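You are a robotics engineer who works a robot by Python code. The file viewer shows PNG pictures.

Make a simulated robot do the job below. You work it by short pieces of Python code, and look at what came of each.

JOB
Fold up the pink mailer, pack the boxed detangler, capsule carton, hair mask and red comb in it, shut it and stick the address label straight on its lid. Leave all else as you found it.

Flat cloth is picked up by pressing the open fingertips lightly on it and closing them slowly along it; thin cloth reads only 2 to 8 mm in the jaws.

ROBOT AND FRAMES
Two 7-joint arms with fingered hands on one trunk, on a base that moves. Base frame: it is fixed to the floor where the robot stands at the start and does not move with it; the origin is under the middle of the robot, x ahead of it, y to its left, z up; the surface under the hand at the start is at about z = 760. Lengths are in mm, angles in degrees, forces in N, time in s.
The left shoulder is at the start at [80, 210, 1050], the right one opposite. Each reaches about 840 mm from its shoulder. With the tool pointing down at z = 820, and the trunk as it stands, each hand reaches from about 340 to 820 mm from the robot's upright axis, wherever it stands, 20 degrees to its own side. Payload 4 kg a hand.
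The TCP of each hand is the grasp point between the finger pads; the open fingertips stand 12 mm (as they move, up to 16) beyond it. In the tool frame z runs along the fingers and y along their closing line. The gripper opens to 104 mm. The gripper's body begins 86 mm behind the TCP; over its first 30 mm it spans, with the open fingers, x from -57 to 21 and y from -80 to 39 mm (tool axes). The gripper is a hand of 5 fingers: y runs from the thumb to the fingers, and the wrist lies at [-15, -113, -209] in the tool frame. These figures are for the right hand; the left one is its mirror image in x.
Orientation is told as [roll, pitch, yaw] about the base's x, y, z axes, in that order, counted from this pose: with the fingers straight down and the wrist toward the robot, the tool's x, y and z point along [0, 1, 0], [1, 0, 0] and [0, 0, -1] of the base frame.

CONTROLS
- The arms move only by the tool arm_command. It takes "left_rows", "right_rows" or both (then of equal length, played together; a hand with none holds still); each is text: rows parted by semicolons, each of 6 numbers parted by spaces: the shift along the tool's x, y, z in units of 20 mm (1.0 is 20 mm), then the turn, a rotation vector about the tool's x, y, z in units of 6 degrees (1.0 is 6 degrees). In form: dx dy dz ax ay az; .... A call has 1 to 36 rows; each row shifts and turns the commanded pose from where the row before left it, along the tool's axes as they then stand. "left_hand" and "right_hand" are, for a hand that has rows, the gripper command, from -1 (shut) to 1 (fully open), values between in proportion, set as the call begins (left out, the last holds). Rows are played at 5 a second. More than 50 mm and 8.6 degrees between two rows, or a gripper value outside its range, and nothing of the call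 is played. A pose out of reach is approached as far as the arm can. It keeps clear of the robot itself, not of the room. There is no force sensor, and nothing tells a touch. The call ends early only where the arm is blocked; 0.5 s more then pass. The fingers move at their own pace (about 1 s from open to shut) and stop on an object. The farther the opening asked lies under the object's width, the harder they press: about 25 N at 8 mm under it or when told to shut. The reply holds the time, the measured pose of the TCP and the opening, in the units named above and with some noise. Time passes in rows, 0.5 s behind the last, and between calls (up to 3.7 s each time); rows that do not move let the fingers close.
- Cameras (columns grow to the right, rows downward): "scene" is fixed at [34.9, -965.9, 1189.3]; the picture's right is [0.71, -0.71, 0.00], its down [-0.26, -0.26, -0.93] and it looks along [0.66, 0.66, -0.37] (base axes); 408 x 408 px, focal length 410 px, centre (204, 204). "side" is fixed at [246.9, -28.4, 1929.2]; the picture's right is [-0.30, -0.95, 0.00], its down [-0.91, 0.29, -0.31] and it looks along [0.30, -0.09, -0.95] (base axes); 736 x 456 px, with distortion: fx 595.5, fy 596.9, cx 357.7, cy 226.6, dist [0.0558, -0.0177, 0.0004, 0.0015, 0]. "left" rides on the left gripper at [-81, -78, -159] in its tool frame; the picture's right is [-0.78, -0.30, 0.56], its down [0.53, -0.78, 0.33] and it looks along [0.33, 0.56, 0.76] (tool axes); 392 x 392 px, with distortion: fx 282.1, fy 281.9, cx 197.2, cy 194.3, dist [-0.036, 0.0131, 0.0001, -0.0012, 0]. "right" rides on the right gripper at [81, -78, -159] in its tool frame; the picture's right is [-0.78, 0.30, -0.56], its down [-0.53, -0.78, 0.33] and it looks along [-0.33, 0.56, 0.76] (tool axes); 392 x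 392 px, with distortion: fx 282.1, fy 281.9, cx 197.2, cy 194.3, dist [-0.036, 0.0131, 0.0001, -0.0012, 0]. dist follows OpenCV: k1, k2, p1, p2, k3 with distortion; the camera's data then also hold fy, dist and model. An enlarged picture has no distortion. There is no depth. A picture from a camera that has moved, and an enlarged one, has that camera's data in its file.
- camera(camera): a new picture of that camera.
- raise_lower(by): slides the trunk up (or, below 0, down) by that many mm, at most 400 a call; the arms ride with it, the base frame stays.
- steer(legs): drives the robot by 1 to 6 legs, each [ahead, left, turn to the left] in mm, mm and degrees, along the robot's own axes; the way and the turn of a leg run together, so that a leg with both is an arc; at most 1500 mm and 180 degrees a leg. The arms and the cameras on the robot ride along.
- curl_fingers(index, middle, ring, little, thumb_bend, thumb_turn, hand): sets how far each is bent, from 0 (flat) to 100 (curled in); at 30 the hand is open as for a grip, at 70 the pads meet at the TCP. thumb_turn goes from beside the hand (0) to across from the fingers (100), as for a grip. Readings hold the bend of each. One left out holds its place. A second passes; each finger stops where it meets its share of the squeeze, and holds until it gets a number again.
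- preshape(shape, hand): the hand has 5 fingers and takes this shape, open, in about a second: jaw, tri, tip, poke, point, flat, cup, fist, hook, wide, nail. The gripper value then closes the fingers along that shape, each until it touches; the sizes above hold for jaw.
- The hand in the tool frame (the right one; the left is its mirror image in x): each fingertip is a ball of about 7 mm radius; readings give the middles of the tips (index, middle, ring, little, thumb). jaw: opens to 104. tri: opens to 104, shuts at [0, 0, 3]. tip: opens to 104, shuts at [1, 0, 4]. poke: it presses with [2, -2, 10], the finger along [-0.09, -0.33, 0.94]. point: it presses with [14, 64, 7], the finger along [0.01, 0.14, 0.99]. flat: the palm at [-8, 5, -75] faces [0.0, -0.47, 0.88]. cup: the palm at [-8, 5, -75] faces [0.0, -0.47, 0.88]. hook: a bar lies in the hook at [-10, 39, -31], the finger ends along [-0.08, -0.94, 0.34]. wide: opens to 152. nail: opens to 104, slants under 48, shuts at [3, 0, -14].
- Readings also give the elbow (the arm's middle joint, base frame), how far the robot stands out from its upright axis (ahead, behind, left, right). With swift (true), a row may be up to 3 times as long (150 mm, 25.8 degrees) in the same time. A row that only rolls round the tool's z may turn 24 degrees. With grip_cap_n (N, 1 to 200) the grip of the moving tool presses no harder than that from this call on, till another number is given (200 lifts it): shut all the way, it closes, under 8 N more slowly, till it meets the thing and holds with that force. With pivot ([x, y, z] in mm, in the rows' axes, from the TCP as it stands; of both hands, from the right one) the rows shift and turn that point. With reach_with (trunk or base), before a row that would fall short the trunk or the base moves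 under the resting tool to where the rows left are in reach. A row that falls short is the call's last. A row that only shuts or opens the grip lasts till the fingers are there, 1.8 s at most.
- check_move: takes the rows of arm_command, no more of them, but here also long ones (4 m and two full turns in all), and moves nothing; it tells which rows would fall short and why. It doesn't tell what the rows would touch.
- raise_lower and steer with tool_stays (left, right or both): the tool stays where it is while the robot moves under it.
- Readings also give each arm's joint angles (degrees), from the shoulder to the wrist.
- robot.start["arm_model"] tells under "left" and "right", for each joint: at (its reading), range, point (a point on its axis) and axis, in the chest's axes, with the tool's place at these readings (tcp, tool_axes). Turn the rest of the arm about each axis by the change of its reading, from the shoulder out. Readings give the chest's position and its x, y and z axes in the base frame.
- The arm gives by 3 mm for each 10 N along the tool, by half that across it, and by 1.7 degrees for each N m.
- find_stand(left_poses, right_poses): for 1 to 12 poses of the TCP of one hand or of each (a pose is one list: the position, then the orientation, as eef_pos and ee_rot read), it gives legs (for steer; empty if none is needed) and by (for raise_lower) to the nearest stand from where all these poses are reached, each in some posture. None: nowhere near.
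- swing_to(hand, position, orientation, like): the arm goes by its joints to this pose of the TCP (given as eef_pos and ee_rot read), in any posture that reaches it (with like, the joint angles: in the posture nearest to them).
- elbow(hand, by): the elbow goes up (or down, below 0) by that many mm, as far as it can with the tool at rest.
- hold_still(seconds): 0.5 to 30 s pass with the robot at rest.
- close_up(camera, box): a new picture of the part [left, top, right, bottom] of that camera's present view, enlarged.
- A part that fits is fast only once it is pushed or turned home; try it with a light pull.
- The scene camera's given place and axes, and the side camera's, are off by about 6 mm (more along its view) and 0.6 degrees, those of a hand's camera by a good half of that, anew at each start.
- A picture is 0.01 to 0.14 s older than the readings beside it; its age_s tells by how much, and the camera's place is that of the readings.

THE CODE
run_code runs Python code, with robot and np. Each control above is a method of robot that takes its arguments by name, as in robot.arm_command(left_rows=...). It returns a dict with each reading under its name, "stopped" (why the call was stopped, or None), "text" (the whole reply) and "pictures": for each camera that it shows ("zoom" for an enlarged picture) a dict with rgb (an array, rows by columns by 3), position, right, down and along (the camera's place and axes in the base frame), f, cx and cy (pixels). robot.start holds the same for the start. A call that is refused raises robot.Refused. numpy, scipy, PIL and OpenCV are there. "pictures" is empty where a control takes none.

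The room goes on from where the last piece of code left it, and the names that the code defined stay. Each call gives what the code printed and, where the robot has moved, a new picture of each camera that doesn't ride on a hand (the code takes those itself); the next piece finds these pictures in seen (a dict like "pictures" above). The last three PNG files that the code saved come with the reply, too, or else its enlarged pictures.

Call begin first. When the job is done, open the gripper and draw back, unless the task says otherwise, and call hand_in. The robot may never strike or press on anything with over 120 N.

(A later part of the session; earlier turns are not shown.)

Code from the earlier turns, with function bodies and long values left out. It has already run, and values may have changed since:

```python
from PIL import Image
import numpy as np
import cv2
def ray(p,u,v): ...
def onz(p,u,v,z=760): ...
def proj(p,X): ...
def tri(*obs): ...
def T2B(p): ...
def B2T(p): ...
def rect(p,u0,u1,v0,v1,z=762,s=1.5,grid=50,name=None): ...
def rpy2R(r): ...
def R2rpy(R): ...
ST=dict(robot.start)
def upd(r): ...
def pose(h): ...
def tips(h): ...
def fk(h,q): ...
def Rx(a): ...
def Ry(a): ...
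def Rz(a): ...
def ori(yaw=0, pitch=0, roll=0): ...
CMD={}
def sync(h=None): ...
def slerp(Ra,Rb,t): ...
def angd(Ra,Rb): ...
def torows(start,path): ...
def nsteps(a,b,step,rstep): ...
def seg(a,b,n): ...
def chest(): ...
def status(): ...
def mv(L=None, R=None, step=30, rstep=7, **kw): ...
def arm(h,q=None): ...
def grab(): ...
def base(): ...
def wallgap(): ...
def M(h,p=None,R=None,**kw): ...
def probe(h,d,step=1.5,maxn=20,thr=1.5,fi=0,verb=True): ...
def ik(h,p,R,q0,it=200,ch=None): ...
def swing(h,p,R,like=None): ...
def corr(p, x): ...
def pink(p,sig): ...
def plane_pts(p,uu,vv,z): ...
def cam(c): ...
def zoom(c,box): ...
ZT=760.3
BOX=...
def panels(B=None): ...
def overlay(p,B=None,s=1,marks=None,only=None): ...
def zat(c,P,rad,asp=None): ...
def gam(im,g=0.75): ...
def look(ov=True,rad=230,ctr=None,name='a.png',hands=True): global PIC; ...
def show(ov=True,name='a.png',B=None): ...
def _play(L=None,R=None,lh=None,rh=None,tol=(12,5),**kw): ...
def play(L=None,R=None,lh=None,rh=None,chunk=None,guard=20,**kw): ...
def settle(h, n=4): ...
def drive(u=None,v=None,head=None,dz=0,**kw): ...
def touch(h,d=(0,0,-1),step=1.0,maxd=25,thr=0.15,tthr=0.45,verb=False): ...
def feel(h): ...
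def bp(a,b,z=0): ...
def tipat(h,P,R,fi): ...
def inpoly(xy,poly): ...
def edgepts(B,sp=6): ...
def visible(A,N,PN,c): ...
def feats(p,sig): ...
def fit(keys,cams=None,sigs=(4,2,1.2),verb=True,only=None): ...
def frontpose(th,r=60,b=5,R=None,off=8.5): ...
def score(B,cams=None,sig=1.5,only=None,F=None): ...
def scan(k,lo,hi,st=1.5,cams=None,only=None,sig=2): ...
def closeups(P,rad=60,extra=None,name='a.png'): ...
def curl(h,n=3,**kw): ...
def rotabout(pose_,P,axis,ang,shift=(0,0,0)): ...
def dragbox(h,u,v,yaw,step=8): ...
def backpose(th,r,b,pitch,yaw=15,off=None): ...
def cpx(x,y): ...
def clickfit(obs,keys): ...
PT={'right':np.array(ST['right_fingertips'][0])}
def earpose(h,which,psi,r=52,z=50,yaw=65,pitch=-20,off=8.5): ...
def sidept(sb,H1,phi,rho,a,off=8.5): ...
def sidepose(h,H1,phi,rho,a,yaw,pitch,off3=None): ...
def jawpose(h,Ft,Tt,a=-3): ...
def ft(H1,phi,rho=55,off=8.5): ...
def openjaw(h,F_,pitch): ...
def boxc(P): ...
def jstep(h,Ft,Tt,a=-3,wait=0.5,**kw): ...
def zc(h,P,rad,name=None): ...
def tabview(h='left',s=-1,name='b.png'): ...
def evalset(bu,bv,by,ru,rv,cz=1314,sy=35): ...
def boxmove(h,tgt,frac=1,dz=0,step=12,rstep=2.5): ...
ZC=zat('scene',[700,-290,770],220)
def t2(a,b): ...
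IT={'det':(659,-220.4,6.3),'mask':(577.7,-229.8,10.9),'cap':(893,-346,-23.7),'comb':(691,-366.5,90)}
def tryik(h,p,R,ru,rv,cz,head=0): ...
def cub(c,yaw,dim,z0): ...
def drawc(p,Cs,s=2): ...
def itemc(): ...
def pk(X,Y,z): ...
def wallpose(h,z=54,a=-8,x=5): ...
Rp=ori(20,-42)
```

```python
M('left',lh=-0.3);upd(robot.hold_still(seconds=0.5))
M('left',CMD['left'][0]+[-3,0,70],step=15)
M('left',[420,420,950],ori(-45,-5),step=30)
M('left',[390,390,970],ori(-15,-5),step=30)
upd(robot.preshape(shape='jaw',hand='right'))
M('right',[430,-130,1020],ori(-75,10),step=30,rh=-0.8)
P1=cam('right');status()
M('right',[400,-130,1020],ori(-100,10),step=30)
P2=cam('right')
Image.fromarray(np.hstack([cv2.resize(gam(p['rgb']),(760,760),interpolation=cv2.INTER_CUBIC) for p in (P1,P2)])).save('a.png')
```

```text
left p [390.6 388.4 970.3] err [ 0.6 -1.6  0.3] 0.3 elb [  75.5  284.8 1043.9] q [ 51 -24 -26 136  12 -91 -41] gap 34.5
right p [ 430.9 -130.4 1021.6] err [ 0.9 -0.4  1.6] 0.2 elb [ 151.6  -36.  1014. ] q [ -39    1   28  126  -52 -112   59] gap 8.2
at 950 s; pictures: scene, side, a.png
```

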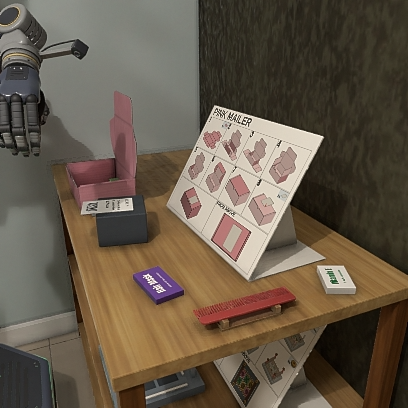

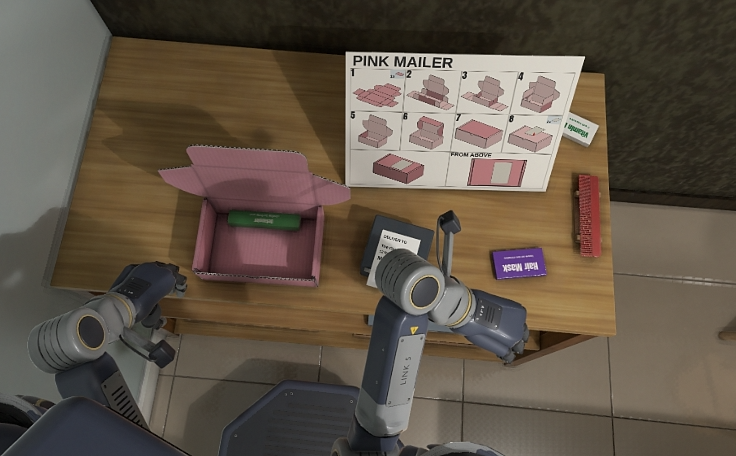

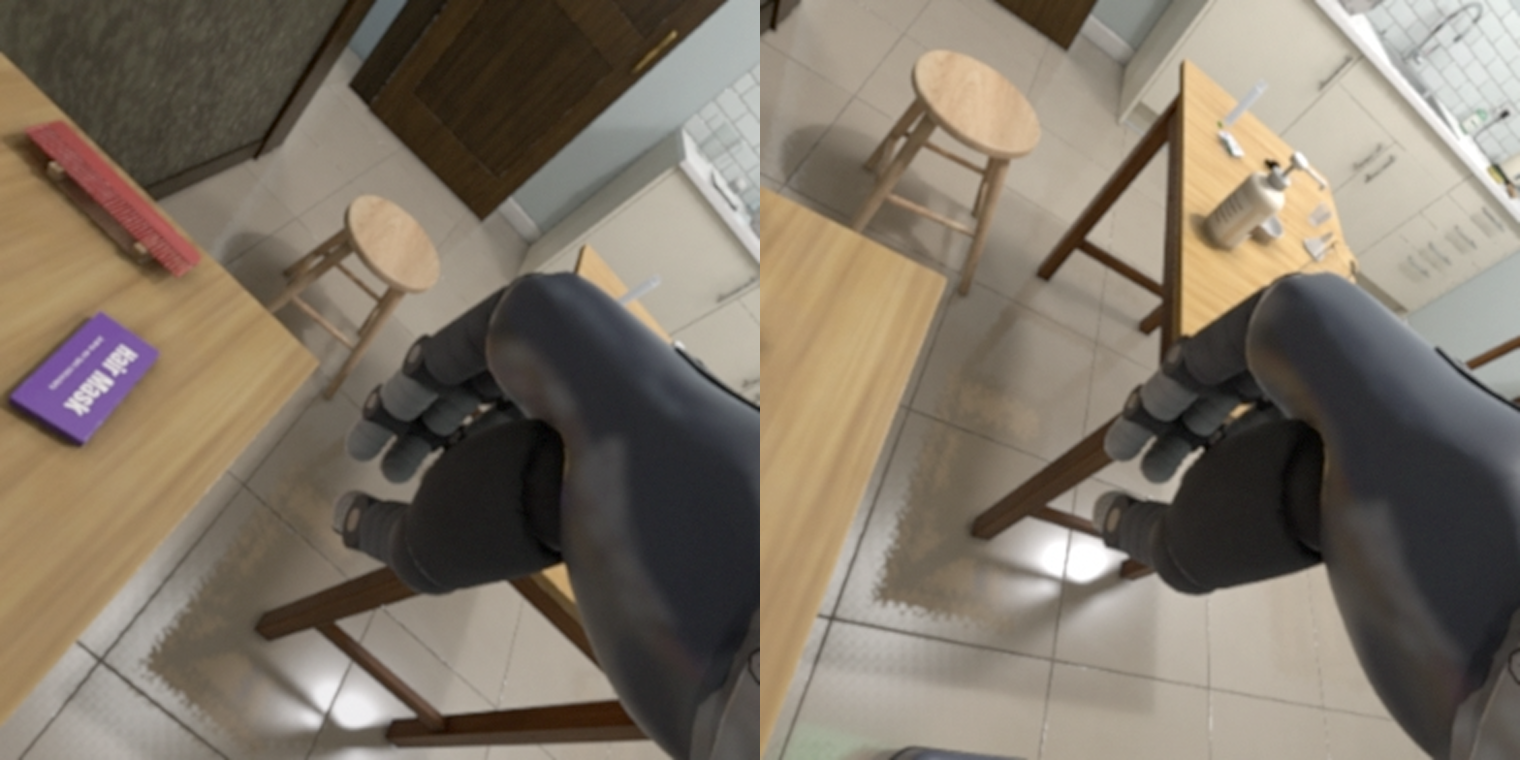

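```python
for rv in (-130,):
  for hd in (35,45,55):
    for cz in (1150,1080):
        print(rv,hd,cz,[tryik('right',[893,-346,774],ori(66.3,0,roll),130,rv,cz,hd) for roll in (0,-6)])
M('right',[430,-60,1060],ori(10,0),step=30);status()
```

```text
-130 35 1150 [([57, 76, 41, 2, -3, -72, -97], np.float64(69.4)), ([48, 66, 43, 19, -1, -79, -101], np.float64(0.0))]
-130 35 1080 [([51, 75, 40, 13, -2, -87, -93], np.float64(0.2)), ([45, 69, 41, 30, 0, -90, -97], np.float64(0.0))]
-130 45 1150 [([70, 74, 44, 2, -7, -76, -100], np.float64(31.4)), ([60, 65, 46, 22, -4, -83, -105], np.float64(0.0))]
-130 45 1080 [([63, 74, 43, 18, -5, -91, -97], np.float64(0.1)), ([57, 68, 45, 33, -3, -94, -101], np.float64(0.0))]
-130 55 1150 [([85, 76, 48, 2, -11, -77, -102], np.float64(64.3)), ([75, 67, 50, 19, -8, -84, -109], np.float64(0.1))]
-130 55 1080 [([78, 75, 46, 14, -8, -92, -100], np.float64(0.2)), ([72, 70, 48, 30, -7, -95, -105], np.float64(0.1))]
left p [391.5 388.8 970.5] err [ 1.5 -1.2  0.5] 0.3 elb [  76.4  289.4 1044.6] q [ 51 -24 -26 136  12 -91 -41] gap 34.5
right p [ 431.7  -59.6 1062.3] err [1.7 0.4 2.3] 0.5 elb [ 153.  -109.  1024.2] q [ -93  -16  110  139   30 -106   -5] gap 8.2
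at 954 s; pictures: scene, side
```

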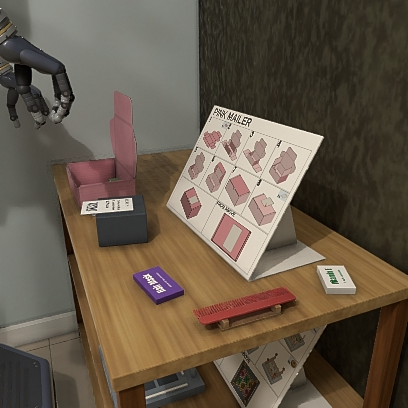

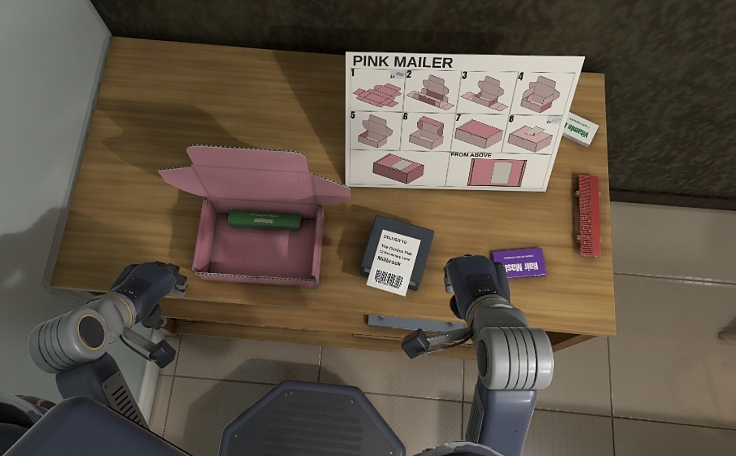

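```python
swing('right',[480,-60,1030],ori(10,0),like=[-25,5,30,115,5,-95,-15]);status()
drive(110,-130,42)
status()
M('right',[600,-250,1020],ori(50,0),step=30);status()
```

```text
swing None []
left p [391.5 389.1 970.5] err [ 1.5 -0.9  0.5] 0.3 elb [  76.4  289.4 1044.6] q [ 51 -24 -26 136  12 -91 -41] gap 34.5
right p [ 479.6  -60.  1030.1] err [0. 0. 0.] 0.0 elb [ 187.2  -16.6 1014.7] q [ -15    7   33  129   14 -102  -23] gap 8.2
base (array([ 115.2, -138.8,    0. ]), 42.0) chest z 1312.8 wallgap 455
left p [194.1 224.2 970.6] err [0. 0. 0.] 0.0 elb [  32.5  -61.6 1044.6] q [ 51 -24 -26 136  12 -91 -41] gap 34.5
right p [ 561.8  -45.1 1030.3] err [0. 0. 0.] 0.0 elb [ 317.3 -210.5 1012.9] q [ -15    7   33  129   14 -102  -23] gap 8.2
left p [194.3 223.8 970.8] err [ 0.2 -0.4  0.2] 0.1 elb [  32.5  -61.6 1044.6] q [ 51 -24 -26 136  12 -91 -41] gap 34.5
right p [ 601.1 -251.3 1018.7] err [ 1.1 -1.3 -1.3] 0.3 elb [ 347.4 -251.4 1017. ] q [  67   11    2  120   40 -115  -54] gap 8.2
at 963 s; pictures: scene, side
```

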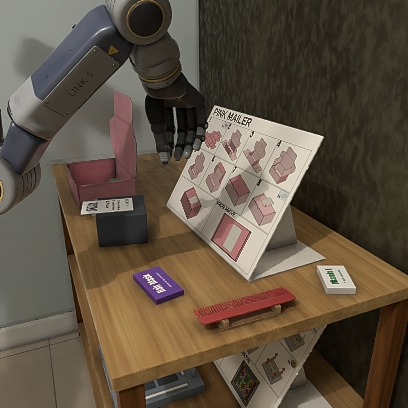

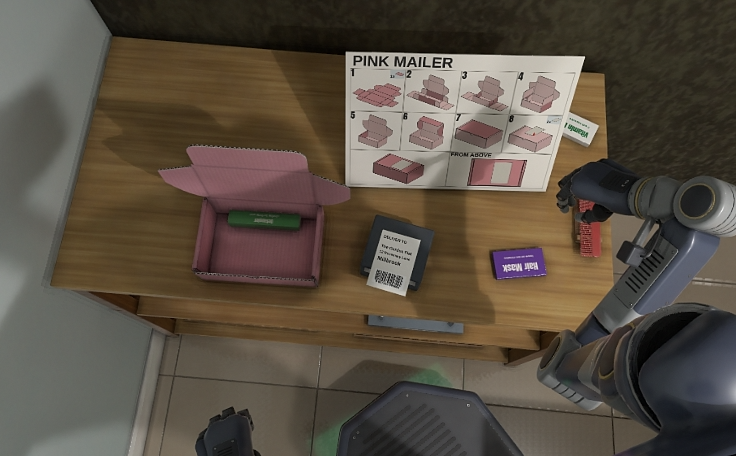

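```python
print('strut',B2T(onz(ZC,(1637-1104)*.6,215*.6,762)))
drive(132,-140,None)
M('right',[730,-370,1040],ori(66.3,0,-6),step=30,rh=0.85)
drive(dz=-110);status()
M('right',[800,-400,980],ori(66.3,0,-6),step=30)
drive(dz=-110);status()
M('right',[880,-385,830],ori(66.3,0,-4),step=20);print(settle('right'));status()
IT['det']=(bp(57,0)[0],bp(57,0)[1],BOX['yaw'])
Image.fromarray(drawc(cam('right'),itemc(),2.2)).save('b.png')
closeups(np.array([890,-350,820.]),110)
```

```text
strut [ 918.5 -182.1  762. ]
base (array([ 131.5, -132.7,    0. ]), 42.2) chest z 1313.4 wallgap 456
base (array([ 131.5, -132.7,    0. ]), 42.2) chest z 1204.1 wallgap 457
left p [210.7 223.3 859.8] err [0. 0. 0.] 0.0 elb [ 47.  -63.8 936.1] q [ 51 -24 -26 136  12 -91 -41] gap 34.5
right p [ 727.8 -368.3  930.6] err [0. 0. 0.] 0.0 elb [ 460.2 -357.5  959.4] q [  83   40  -11   84   50 -114  -76] gap 95.4
base (array([ 131.5, -132.7,    0. ]), 42.2) chest z 1093.7 wallgap 456
left p [210.1 223.1 749.9] err [0. 0. 0.] 0.0 elb [ 45.8 -62.4 827.8] q [ 51 -24 -25 136  12 -91 -42] gap 34.5
right p [ 800.3 -399.5  870.3] err [0. 0. 0.] 0.0 elb [ 515.9 -396.3  919.8] q [  82   58  -14   63   53 -109  -77] gap 95.4
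[-0.   0.6  0. ]
left p [210.3 222.9 749.4] err [ 0.2 -0.1 -0.5] 0.1 elb [ 43.6 -62.2 829.1] q [ 51 -24 -25 136  12 -91 -42] gap 34.5
right p [ 879.9 -384.4  830.4] err [-0.  -0.   0.4] 0.0 elb [ 561.6 -380.9  967.7] q [ 73  69 -15  33  51 -95 -85] gap 95.4
at 975 s; pictures: scene, side, b.png, a.png
```

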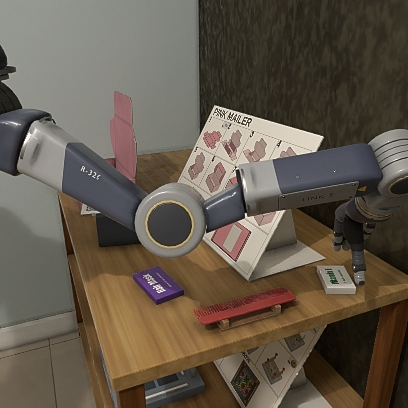

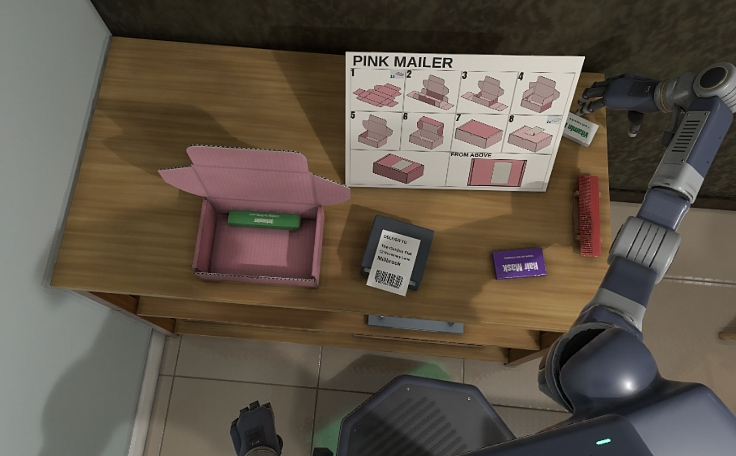

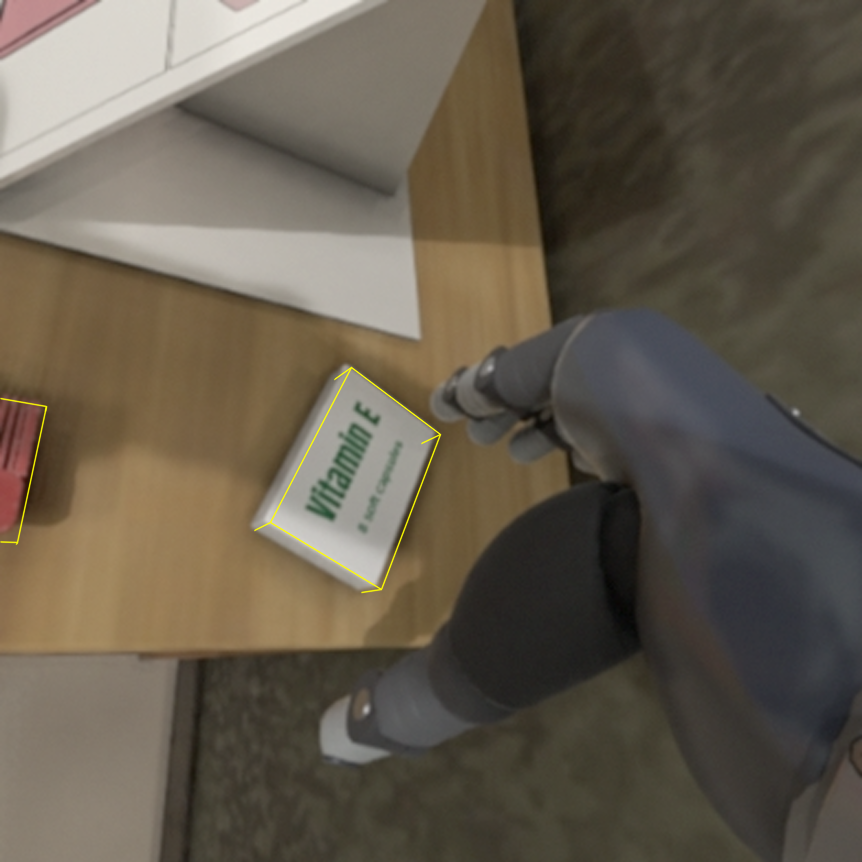

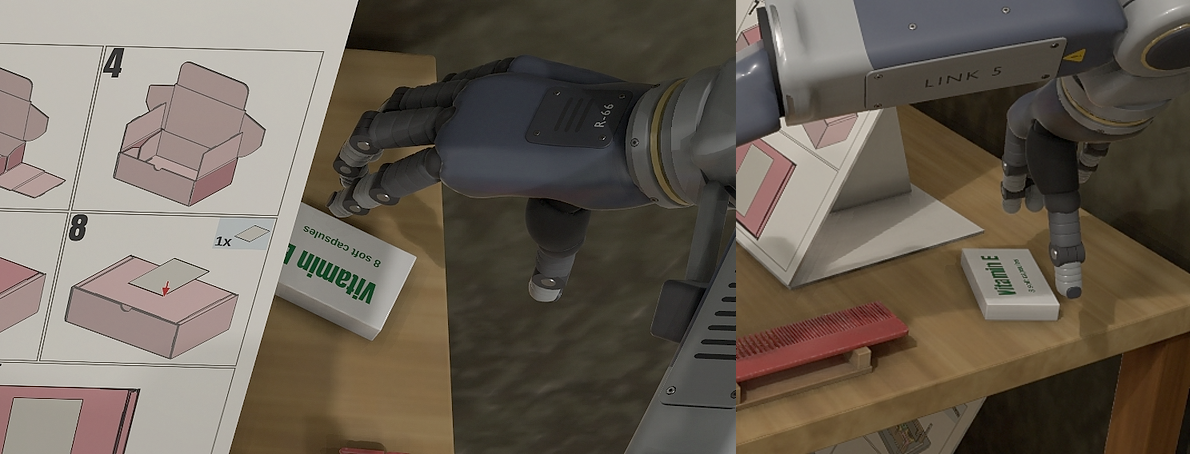

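```python
Rc_=ori(66.3,0,-1)
M('right',[889,-345,800],Rc_,step=12);print(feel('right'))
M('right',[889,-345,773.5],Rc_,step=6);print(feel('right'),tips('right')[:,2])
M('right',rh=-1,grip_cap_n=12);upd(robot.hold_still(seconds=0.8));print(ST['right_finger_gap'],ST['right_fingertips'],feel('right'))
M('right',CMD['right'][0]+[0,0,20],step=7)
M('right',[870,-385,830],step=12);print(ST['right_finger_gap'])
closeups(np.array([880,-360,820.]),100,['right'])
```

```text
right dp [ 0.1 -0.  -0.5] drot [-0.09, 0.04, -0.1]
right dp [-1.5  0.4 -0.8] drot [-0.0, -0.0, -0.1] [768.1 769.2 772.4 791.6 769.1]
71.7 [[5.9, 43.7, 4.5], [-11.0, 44.6, 3.8], [-27.8, 43.9, -0.5], [-42.1, 40.6, -11.3], [-0.3, -43.4, 2.5]] right dp [-1.5  0.2 -0.5] drot [-0.0, -0.0, -0.1]
71.7
at 982 s; pictures: scene, side, a.png
```

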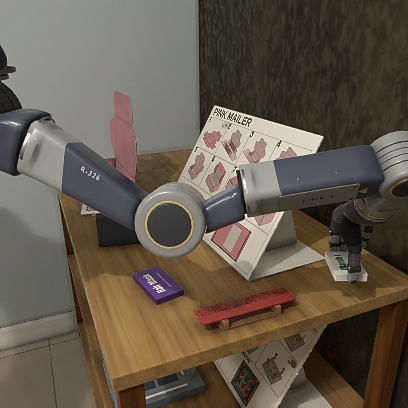

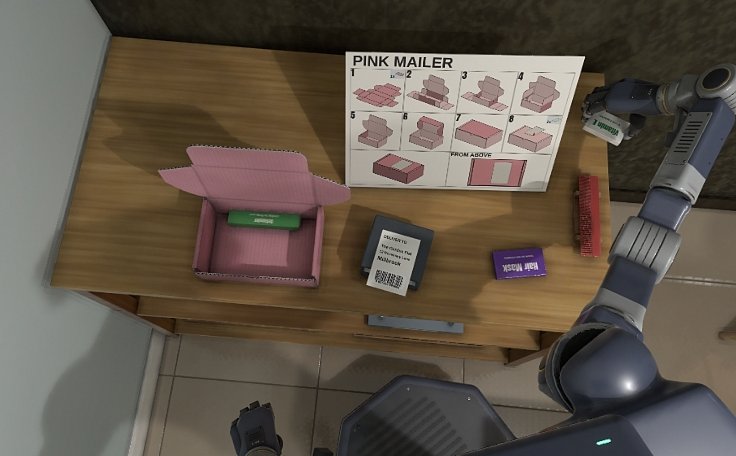

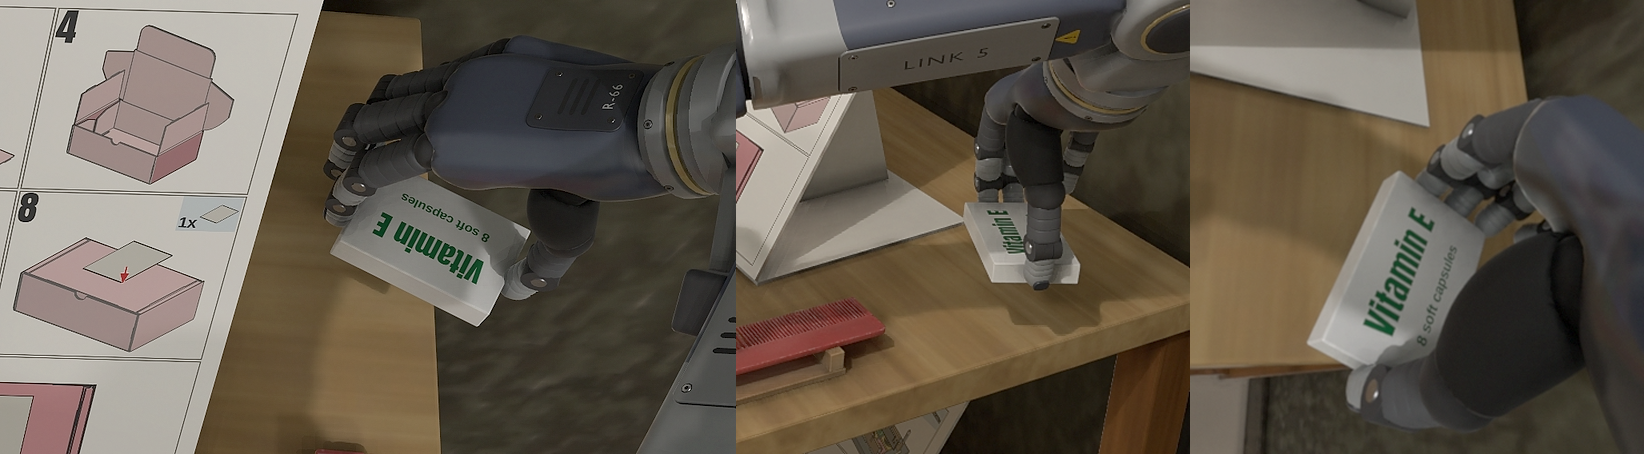

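```python
M('right',[795,-385,875],step=20)
drive(dz=110)
M('right',[720,-320,900],ori(80,0),step=25)
drive(dz=100)
M('right',[660,-225,830],ori(92,0,-1),step=25);print(settle('right'));status()
M('right',[660,-225,785],step=15);M('right',[660,-225,773.3],step=4);print(feel('right'))
M('right',rh=0.8);upd(robot.hold_still(seconds=0.6))
M('right',[655,-225,840],step=15)
M('right',[650,-225,850],ori(4,0),step=25,rh=0.4);status()
IT['cap']=(663.5,-225,2)
Image.fromarray(drawc(cam('right'),itemc(),2.2)).save('b.png')
```

```text
base (array([ 131.5, -132.7,    0. ]), 42.2) chest z 1201.1 wallgap 457
base (array([ 131.5, -132.7,    0. ]), 42.2) chest z 1301.0 wallgap 456
[0.6 0.8 0.4]
left p [210.2 224.3 959.6] err [-0.2  0.1  0.3] 0.1 elb [  45.3  -62.8 1036.4] q [ 51 -24 -26 136  12 -91 -41] gap 34.5
right p [ 660.7 -224.6  830.9] err [ 0.1 -0.4  0.4] 0.0 elb [ 375.  -302.1 1012.4] q [ 88  18 -40  77  49 -96 -98] gap 71.1
right dp [0.1 0.6 0.9] drot [-0.1, -0.1, -0.0]
left p [210.4 224.5 959.7] err [-0.   0.3  0.4] 0.1 elb [  46.1  -61.9 1037. ] q [ 51 -24 -26 136  12 -91 -41] gap 34.5
right p [ 649.1 -222.7  851.9] err [-0.9  2.3  1.9] 0.3 elb [ 249.  -167.8 1021.5] q [ 88 -17 -33 108   3 -59 -22] gap 72.0
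at 1002 s; pictures: scene, side, b.png
```

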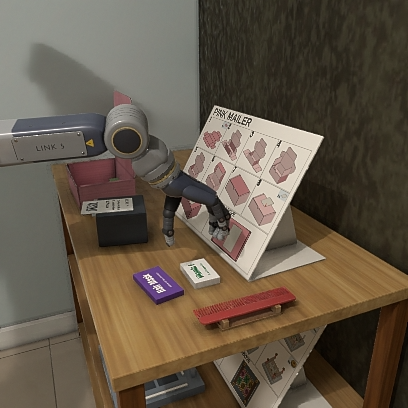

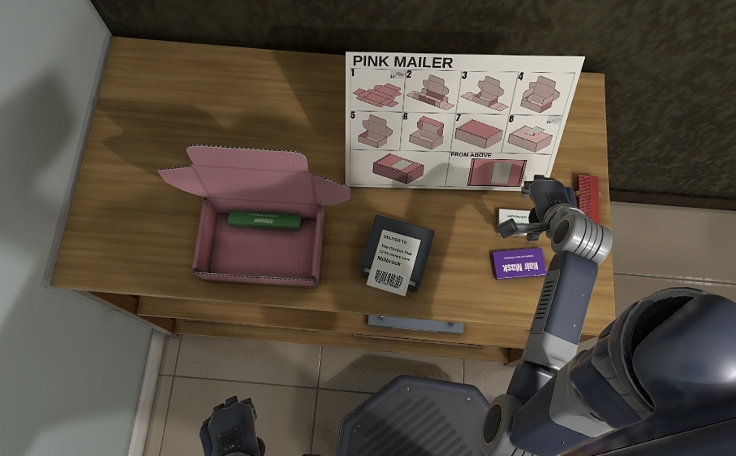

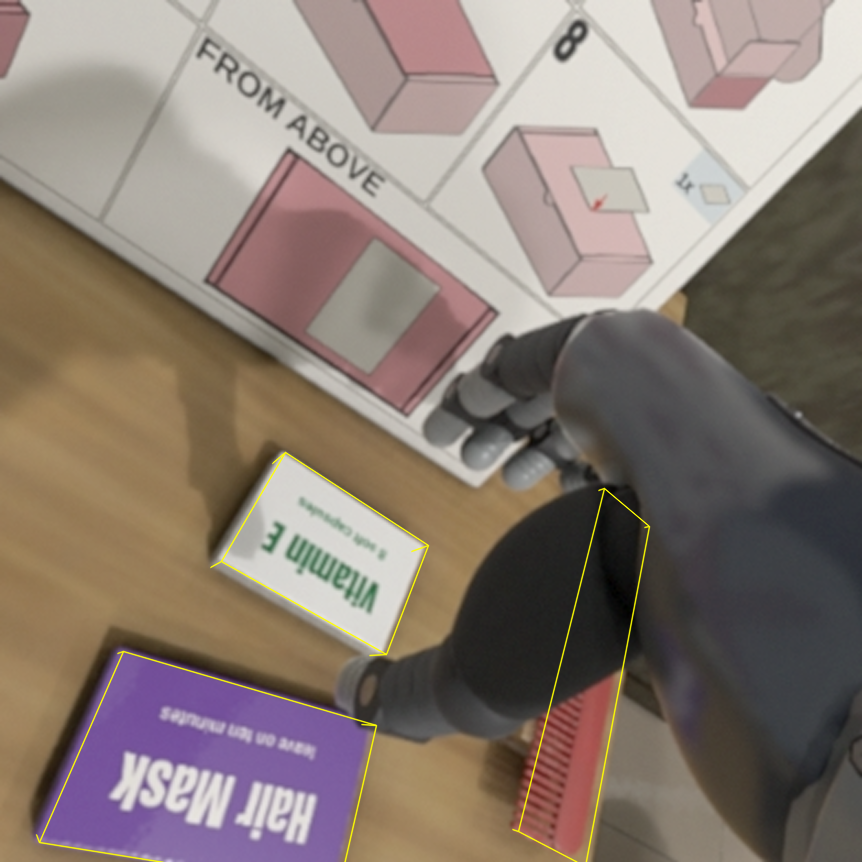

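```python
M('right',[663.5,-221,800],ori(2,0),step=15,rh=0.27);print(settle('right'))
M('right',[663.5,-221,773.8],step=6);print(feel('right'))
M('right',rh=-1,grip_cap_n=12);upd(robot.hold_still(seconds=0.6));print(ST['right_finger_gap'],ST['right_fingertips'],feel('right'))
M('right',CMD['right'][0]+[0,0,20],step=7)
M('right',[620,-200,880],ori(15,0),step=20)
M('right',[560,-90,950],ori(42,0),step=25);status()
closeups(np.array([560,-90,940.]),100,['right'])
```

```text
[-0.3  1.3  1.2]
right dp [-0.  -0.2 -0.5] drot [0.1, -0.1, 0.1]
45.1 [[6.6, 29.0, 3.5], [-11.2, 29.1, 3.6], [-28.3, 28.0, 0.2], [-42.6, 25.5, -12.3], [1.1, -33.6, 2.6]] right dp [-0.1 -0.3 -0.5] drot [0.1, -0.1, 0.1]
left p [210.4 224.5 959.7] err [-0.   0.3  0.4] 0.1 elb [  46.1  -61.9 1037. ] q [ 51 -24 -26 136  12 -91 -41] gap 34.5
right p [560.1 -92.3 950.9] err [ 0.1 -2.3  0.9] 0.3 elb [ 210.7 -192.9 1033. ] q [ 69 -22 -37 130   8 -81 -36] gap 44.8
at 1014 s; pictures: scene, side, a.png
```

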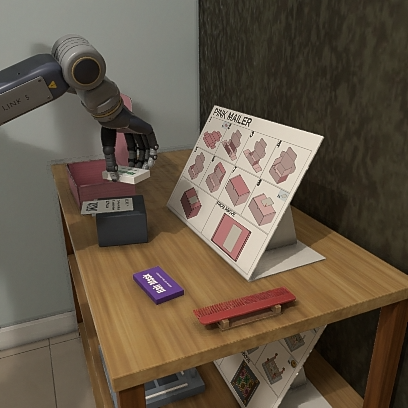

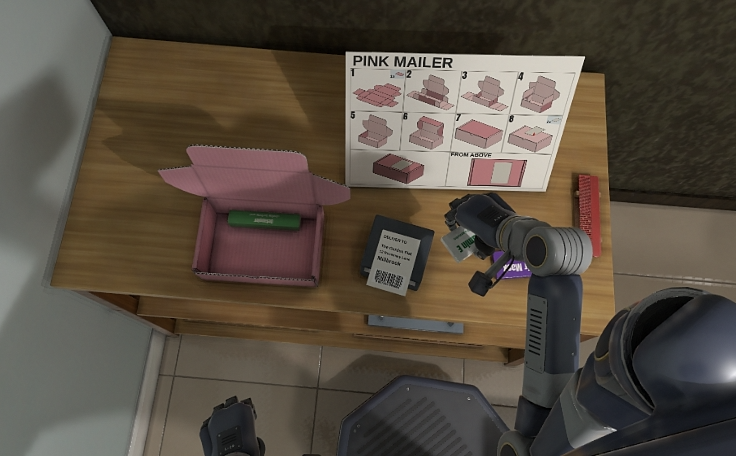

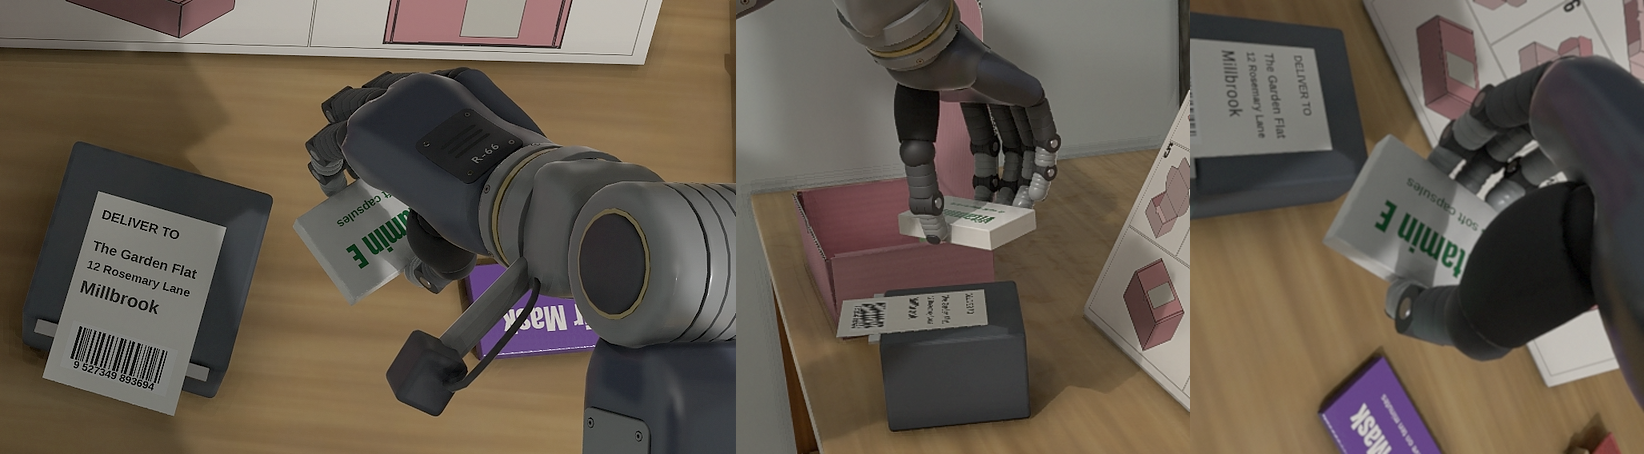

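```python
drive(100,0,0)
drive(90,180,0);status()
M('left',[380,490,960],ori(-30,-5),step=30);print(wallgap())
swing('right',[520,60,950],ori(2,0),like=[-35,10,35,105,-5,-80,10])
M('right',bp(-15,-20,160),ori(BOX['yaw'],0),step=30)
M('right',bp(-8,45,110),ori(BOX['yaw'],0),step=25);print(settle('right'));status()
look(True,rad=200);fit(['u','v','yaw'],sigs=(3,1.5));show()
```

```text
base (array([97.8, -2.8,  0. ]), 0.3000000000000007) chest z 1303.0 wallgap 397
base (array([ 93.2, 182. ,   0. ]), 0.3000000000000007) chest z 1304.5 wallgap 213
left p [387.4 397.3 959.5] err [0. 0. 0.] 0.0 elb [  74.8  290.5 1033.3] q [ 51 -24 -26 136  12 -91 -41] gap 34.5
right p [439.6 -70.9 951.2] err [0. 0. 0.] 0.0 elb [ 113.1   84.9 1030.2] q [ 69 -22 -38 130   8 -81 -36] gap 44.5
98.35306263545726
swing None []
[-0.8 -1.1  0.4]
left p [381.4 489.9 960. ] err [ 1.4 -0.1  0. ] 0.3 elb [ 147.5  362.3 1006.1] q [  59   -3  -10  125   33 -112  -64] gap 34.5
right p [547.7 331.1 871.5] err [-0.  -0.2  0.8] 0.0 elb [ 264.9   64.8 1034.9] q [-45  30 -11  66 -25 -73  56] gap 43.9
{'u': 558.9, 'v': 288.3, 'yaw': 2.1} score 1307
at 1030 s; pictures: scene, side, a.png
```

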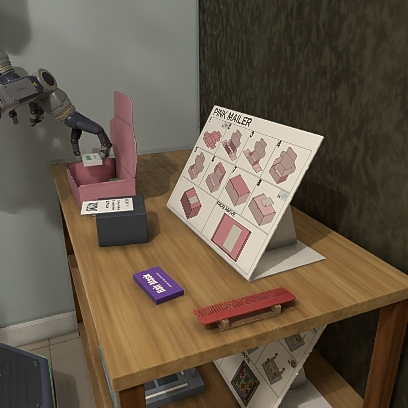

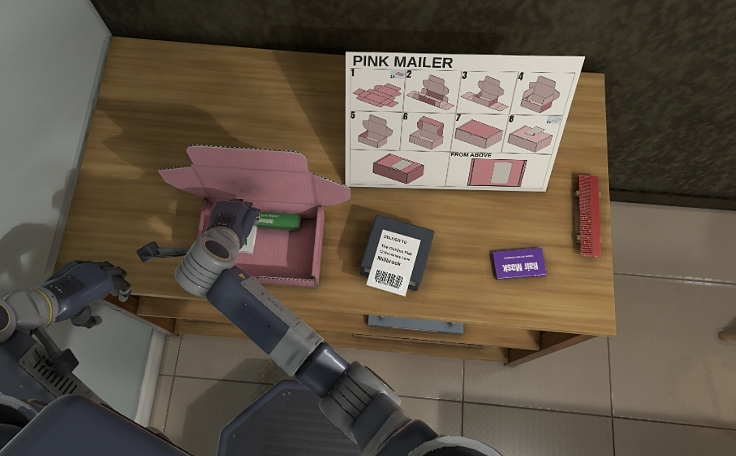

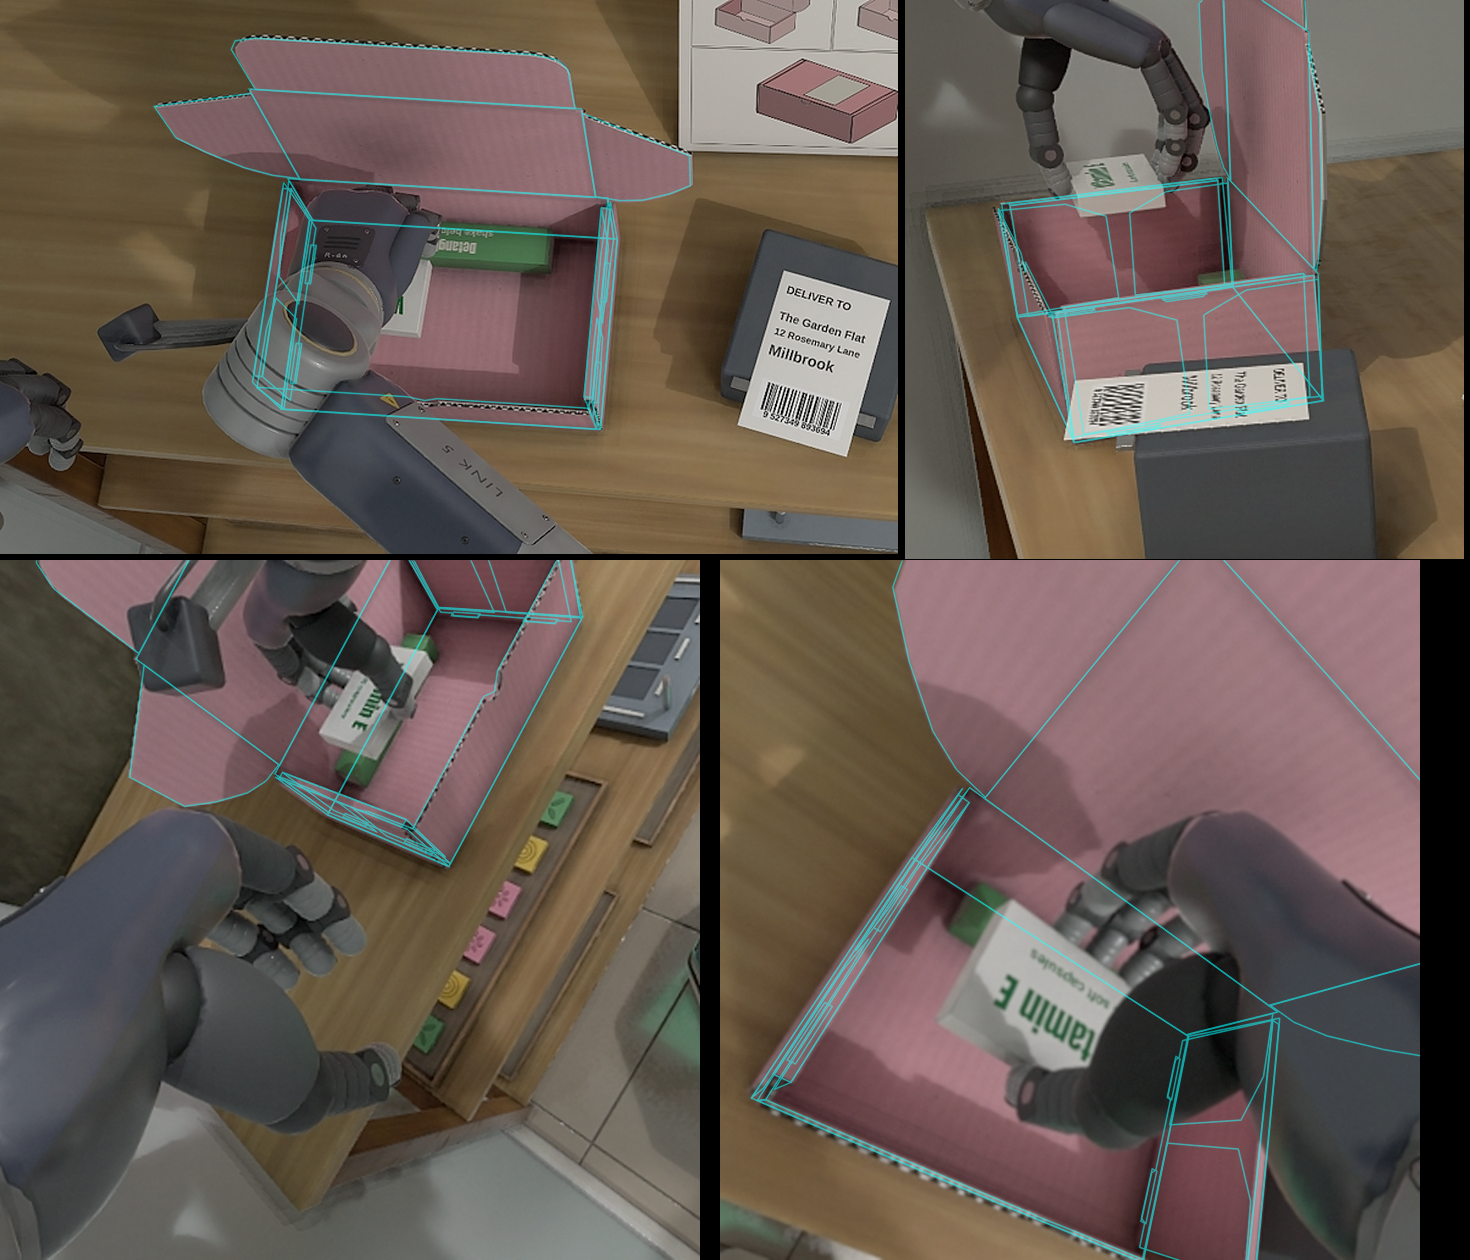

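```python
zt=pose('right')[0][2]-ZT+1.5
print(boxc(pose('right')[0]),[pk(*x,zt) for x in [(1007,900),(960,1008),(431,262),(420,328)]])
print([pk(*x,27) for x in [(551,231),(548,262),(985,884),(948,918)]])
```

```text
[ -9.6  43.2 111.2] [array([ 13.6,  81. , 112.7]), array([-31.2,  79.1, 112.7]), array([  9.8,  -1.5, 112.7]), array([-36.5,   0.4, 112.7])]
[array([ 66.5, -69.2,  27. ]), array([ 42.6, -69.3,  27. ]), array([68.6, 74.7, 27. ]), array([38. , 83.4, 27. ])]
at 1030 s; pictures: none, as the robot has not moved
```

```python
Rb=ori(BOX['yaw']+2.5,0)
M('right',bp(-9,53,45),Rb,step=20);print(feel('right'))
M('right',bp(-9,53,26),Rb,step=6);print(feel('right'))
M('right',bp(-9,53,17.3),Rb,step=3);print(feel('right'))
M('right',rh=0.1);upd(robot.hold_still(seconds=0.6));print(ST['right_finger_gap'])
M('right',bp(-9,53,40),Rb,step=8);M('right',bp(-12,40,125),Rb,step=25)
M('right',[480,20,950],ori(10,0),step=30)
look(True,rad=170);fit(['u','v','yaw'],sigs=(3,1.5));show(False)
```

```text
right dp [1.5 0.2 1. ] drot [0.13, -0.39, -0.13]
right dp [0.6 1.7 0.1] drot [0.23, -0.38, -0.23]
right dp [0.6 0.8 0.7] drot [0.13, -0.39, -0.23]
58.9
{'u': 564.4, 'v': 289.4, 'yaw': 0.2} score 1200
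at 1040 s; pictures: scene, side, a.png
```

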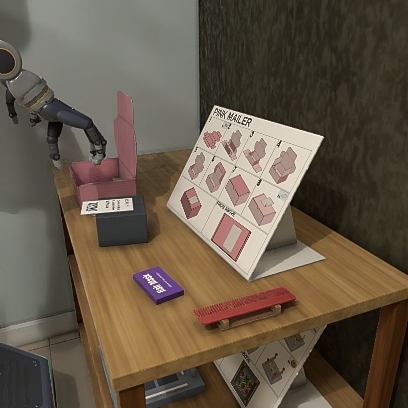

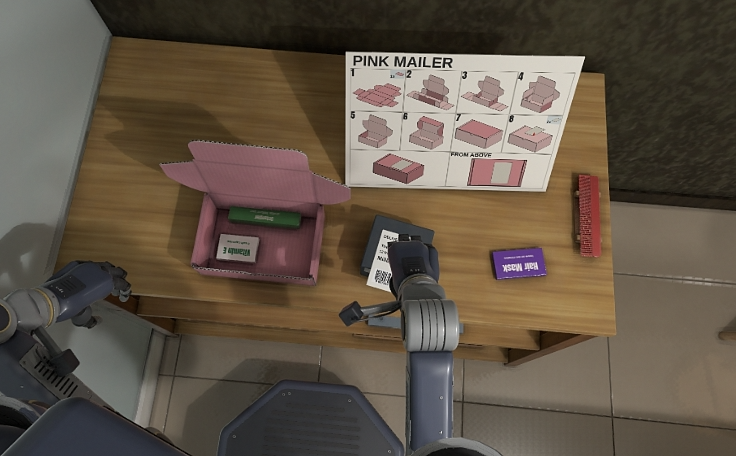

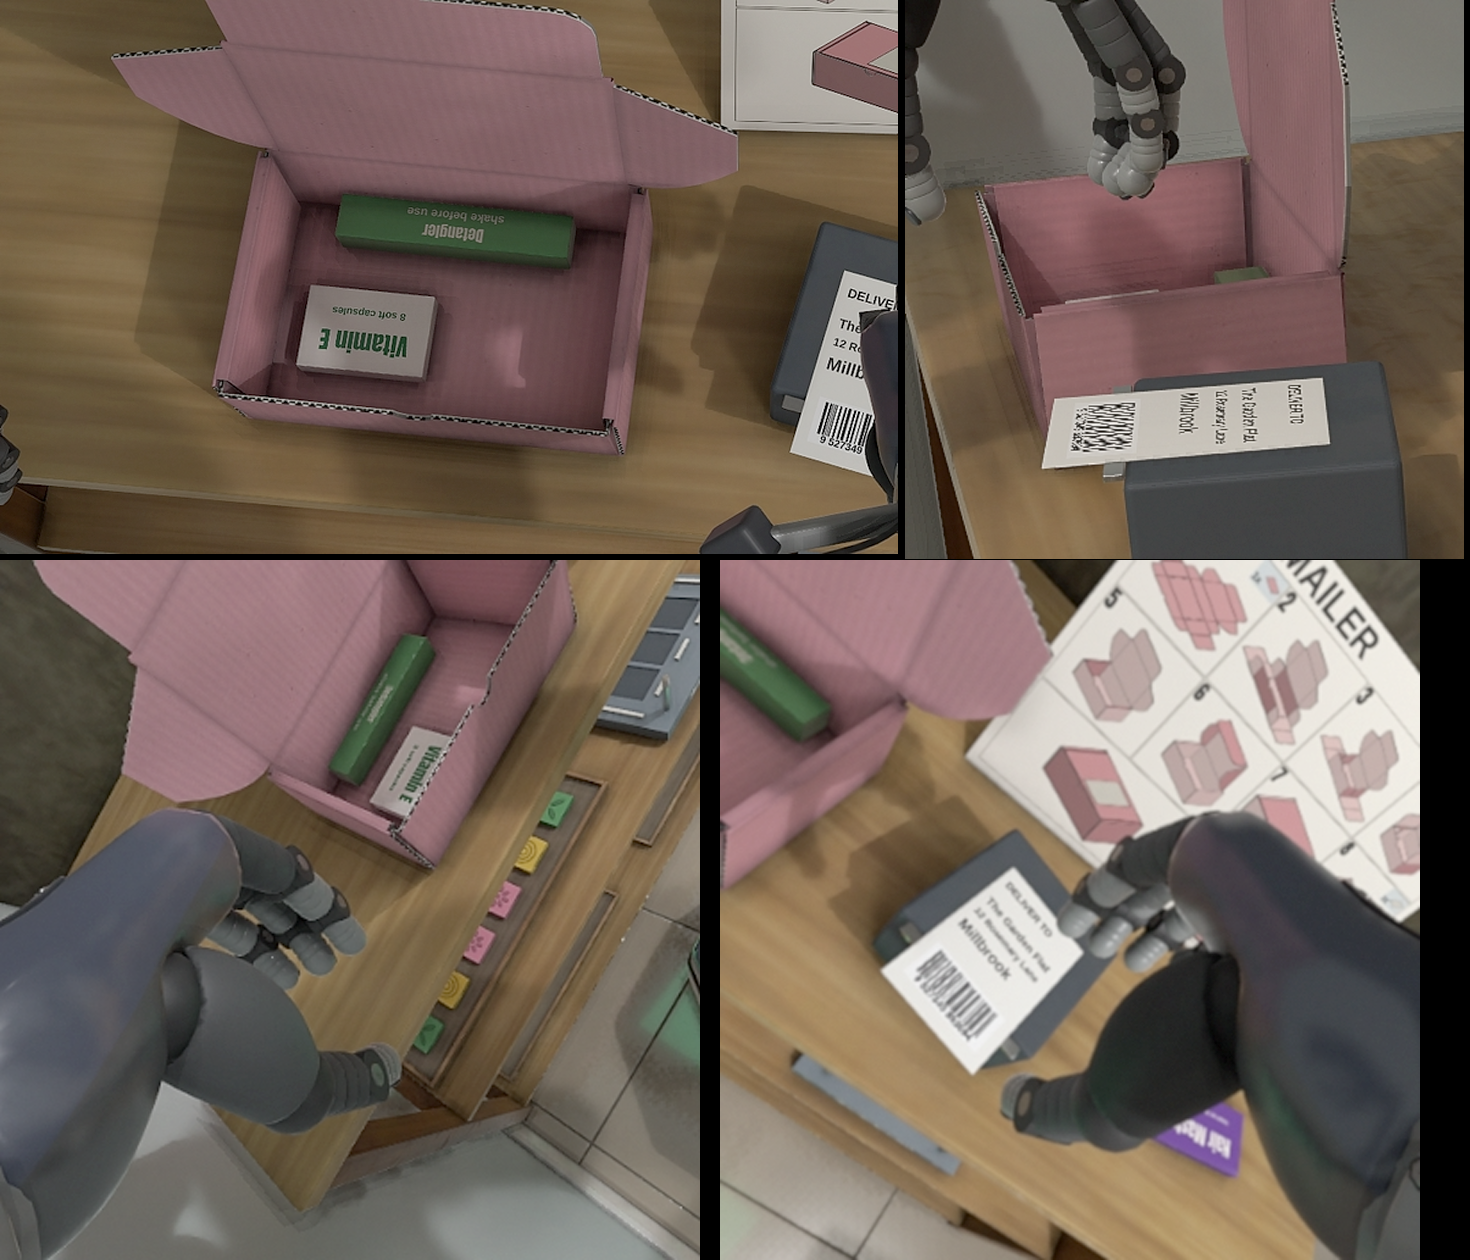

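```python
print([pk(*x,18) for x in [(309,286),(435,296),(424,372),(297,362)]])
M('right',[540,-200,930],ori(10.9,0),step=30,rh=0.36)
M('right',[577,-226,815],ori(10.9,0),step=25);print(settle('right'));status()
Image.fromarray(drawc(cam('right'),itemc()[1:2],2.0)).save('b.png')
```

```text
[array([ 9.8, 89.2, 18. ]), array([11.2, 10.6, 18. ]), array([-37.6,  10. ,  18. ]), array([-39. ,  88.1,  18. ])]
[-0.8  1.4  0.2]
left p [381.  487.5 961.2] err [ 1.  -2.5  1.2] 0.3 elb [ 146.3  363.1 1008.8] q [  59   -3  -10  125   33 -112  -64] gap 34.5
right p [ 576.3 -224.5  815.8] err [0.1 0.1 0.6] 0.0 elb [ 264.8  -35.7 1017.9] q [ 14  21  36  70  21 -69 -65] gap 72.2
at 1046 s; pictures: scene, side, b.png
```

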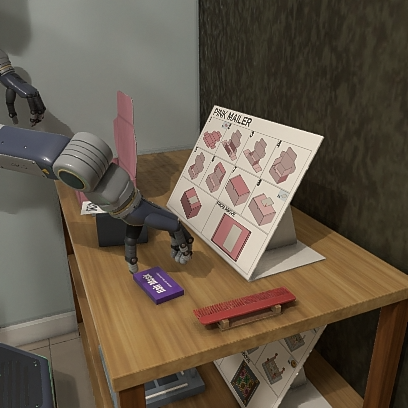

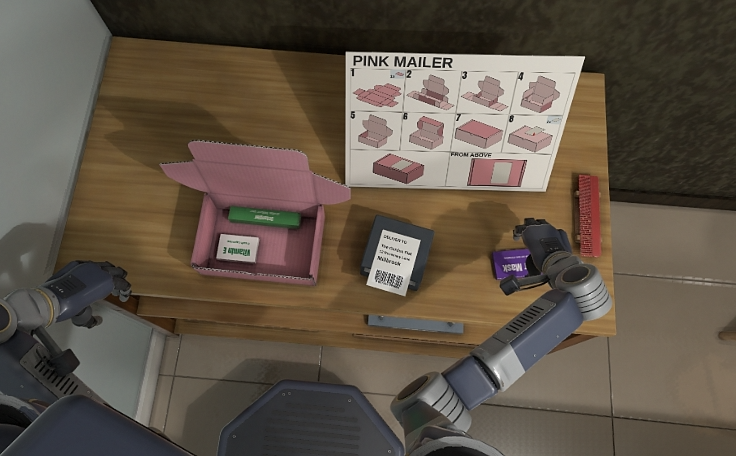

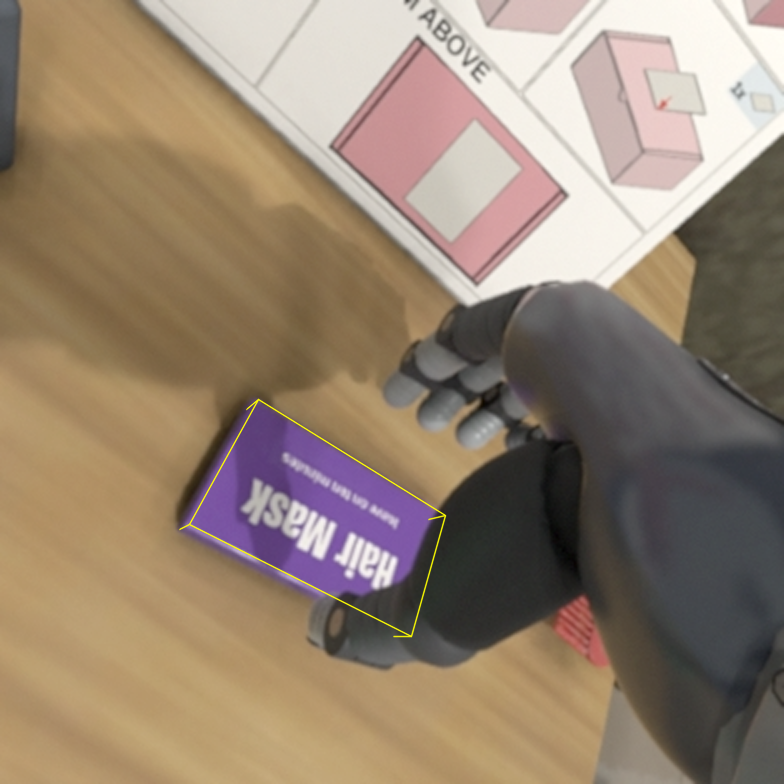

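```python
M('right',[577,-226,790],step=12);M('right',[577,-226,773.2],step=5);print(feel('right'))
M('right',rh=-1,grip_cap_n=12);upd(robot.hold_still(seconds=0.6));print(ST['right_finger_gap'],ST['right_fingertips'],feel('right'))
M('right',CMD['right'][0]+[0,0,20],step=7)
M('right',[550,-210,925],step=25);print(ST['right_finger_gap'])
M('right',[520,60,935],ori(BOX['yaw'],0),step=30)
M('right',bp(-15,-45,160),ori(BOX['yaw'],0),step=30)
M('right',bp(-10,-40,105),ori(BOX['yaw'],0),step=25);print(settle('right'));status()
look(True,rad=170);fit(['u','v','yaw'],sigs=(3,1.5));show(False)
```

```text
right dp [-0.3 -0.3 -0.6] drot [0.0, 0.0, 0.0]
48.3 [[6.7, 28.4, 3.9], [-11.4, 29.6, 4.3], [-26.7, 28.7, 1.2], [-41.9, 43.1, -12.1], [0.8, -36.9, 2.6]] right dp [-0.4 -0.1 -0.5] drot [0.0, 0.0, 0.0]
47.4
[ 0.4 -0.9 -1.9]
left p [380.5 490.2 960.6] err [0.5 0.2 0.6] 0.4 elb [ 150.3  364.7 1006.2] q [  59   -3  -10  125   33 -112  -64] gap 34.5
right p [554.9 248.5 863.9] err [-0.  -0.   0.5] 0.0 elb [ 234.2   24.4 1012.6] q [-40  19  -5  79 -25 -72  48] gap 48.4
{'u': 564.5, 'v': 289.5, 'yaw': 0.2} score 1278
at 1061 s; pictures: scene, side, a.png
```

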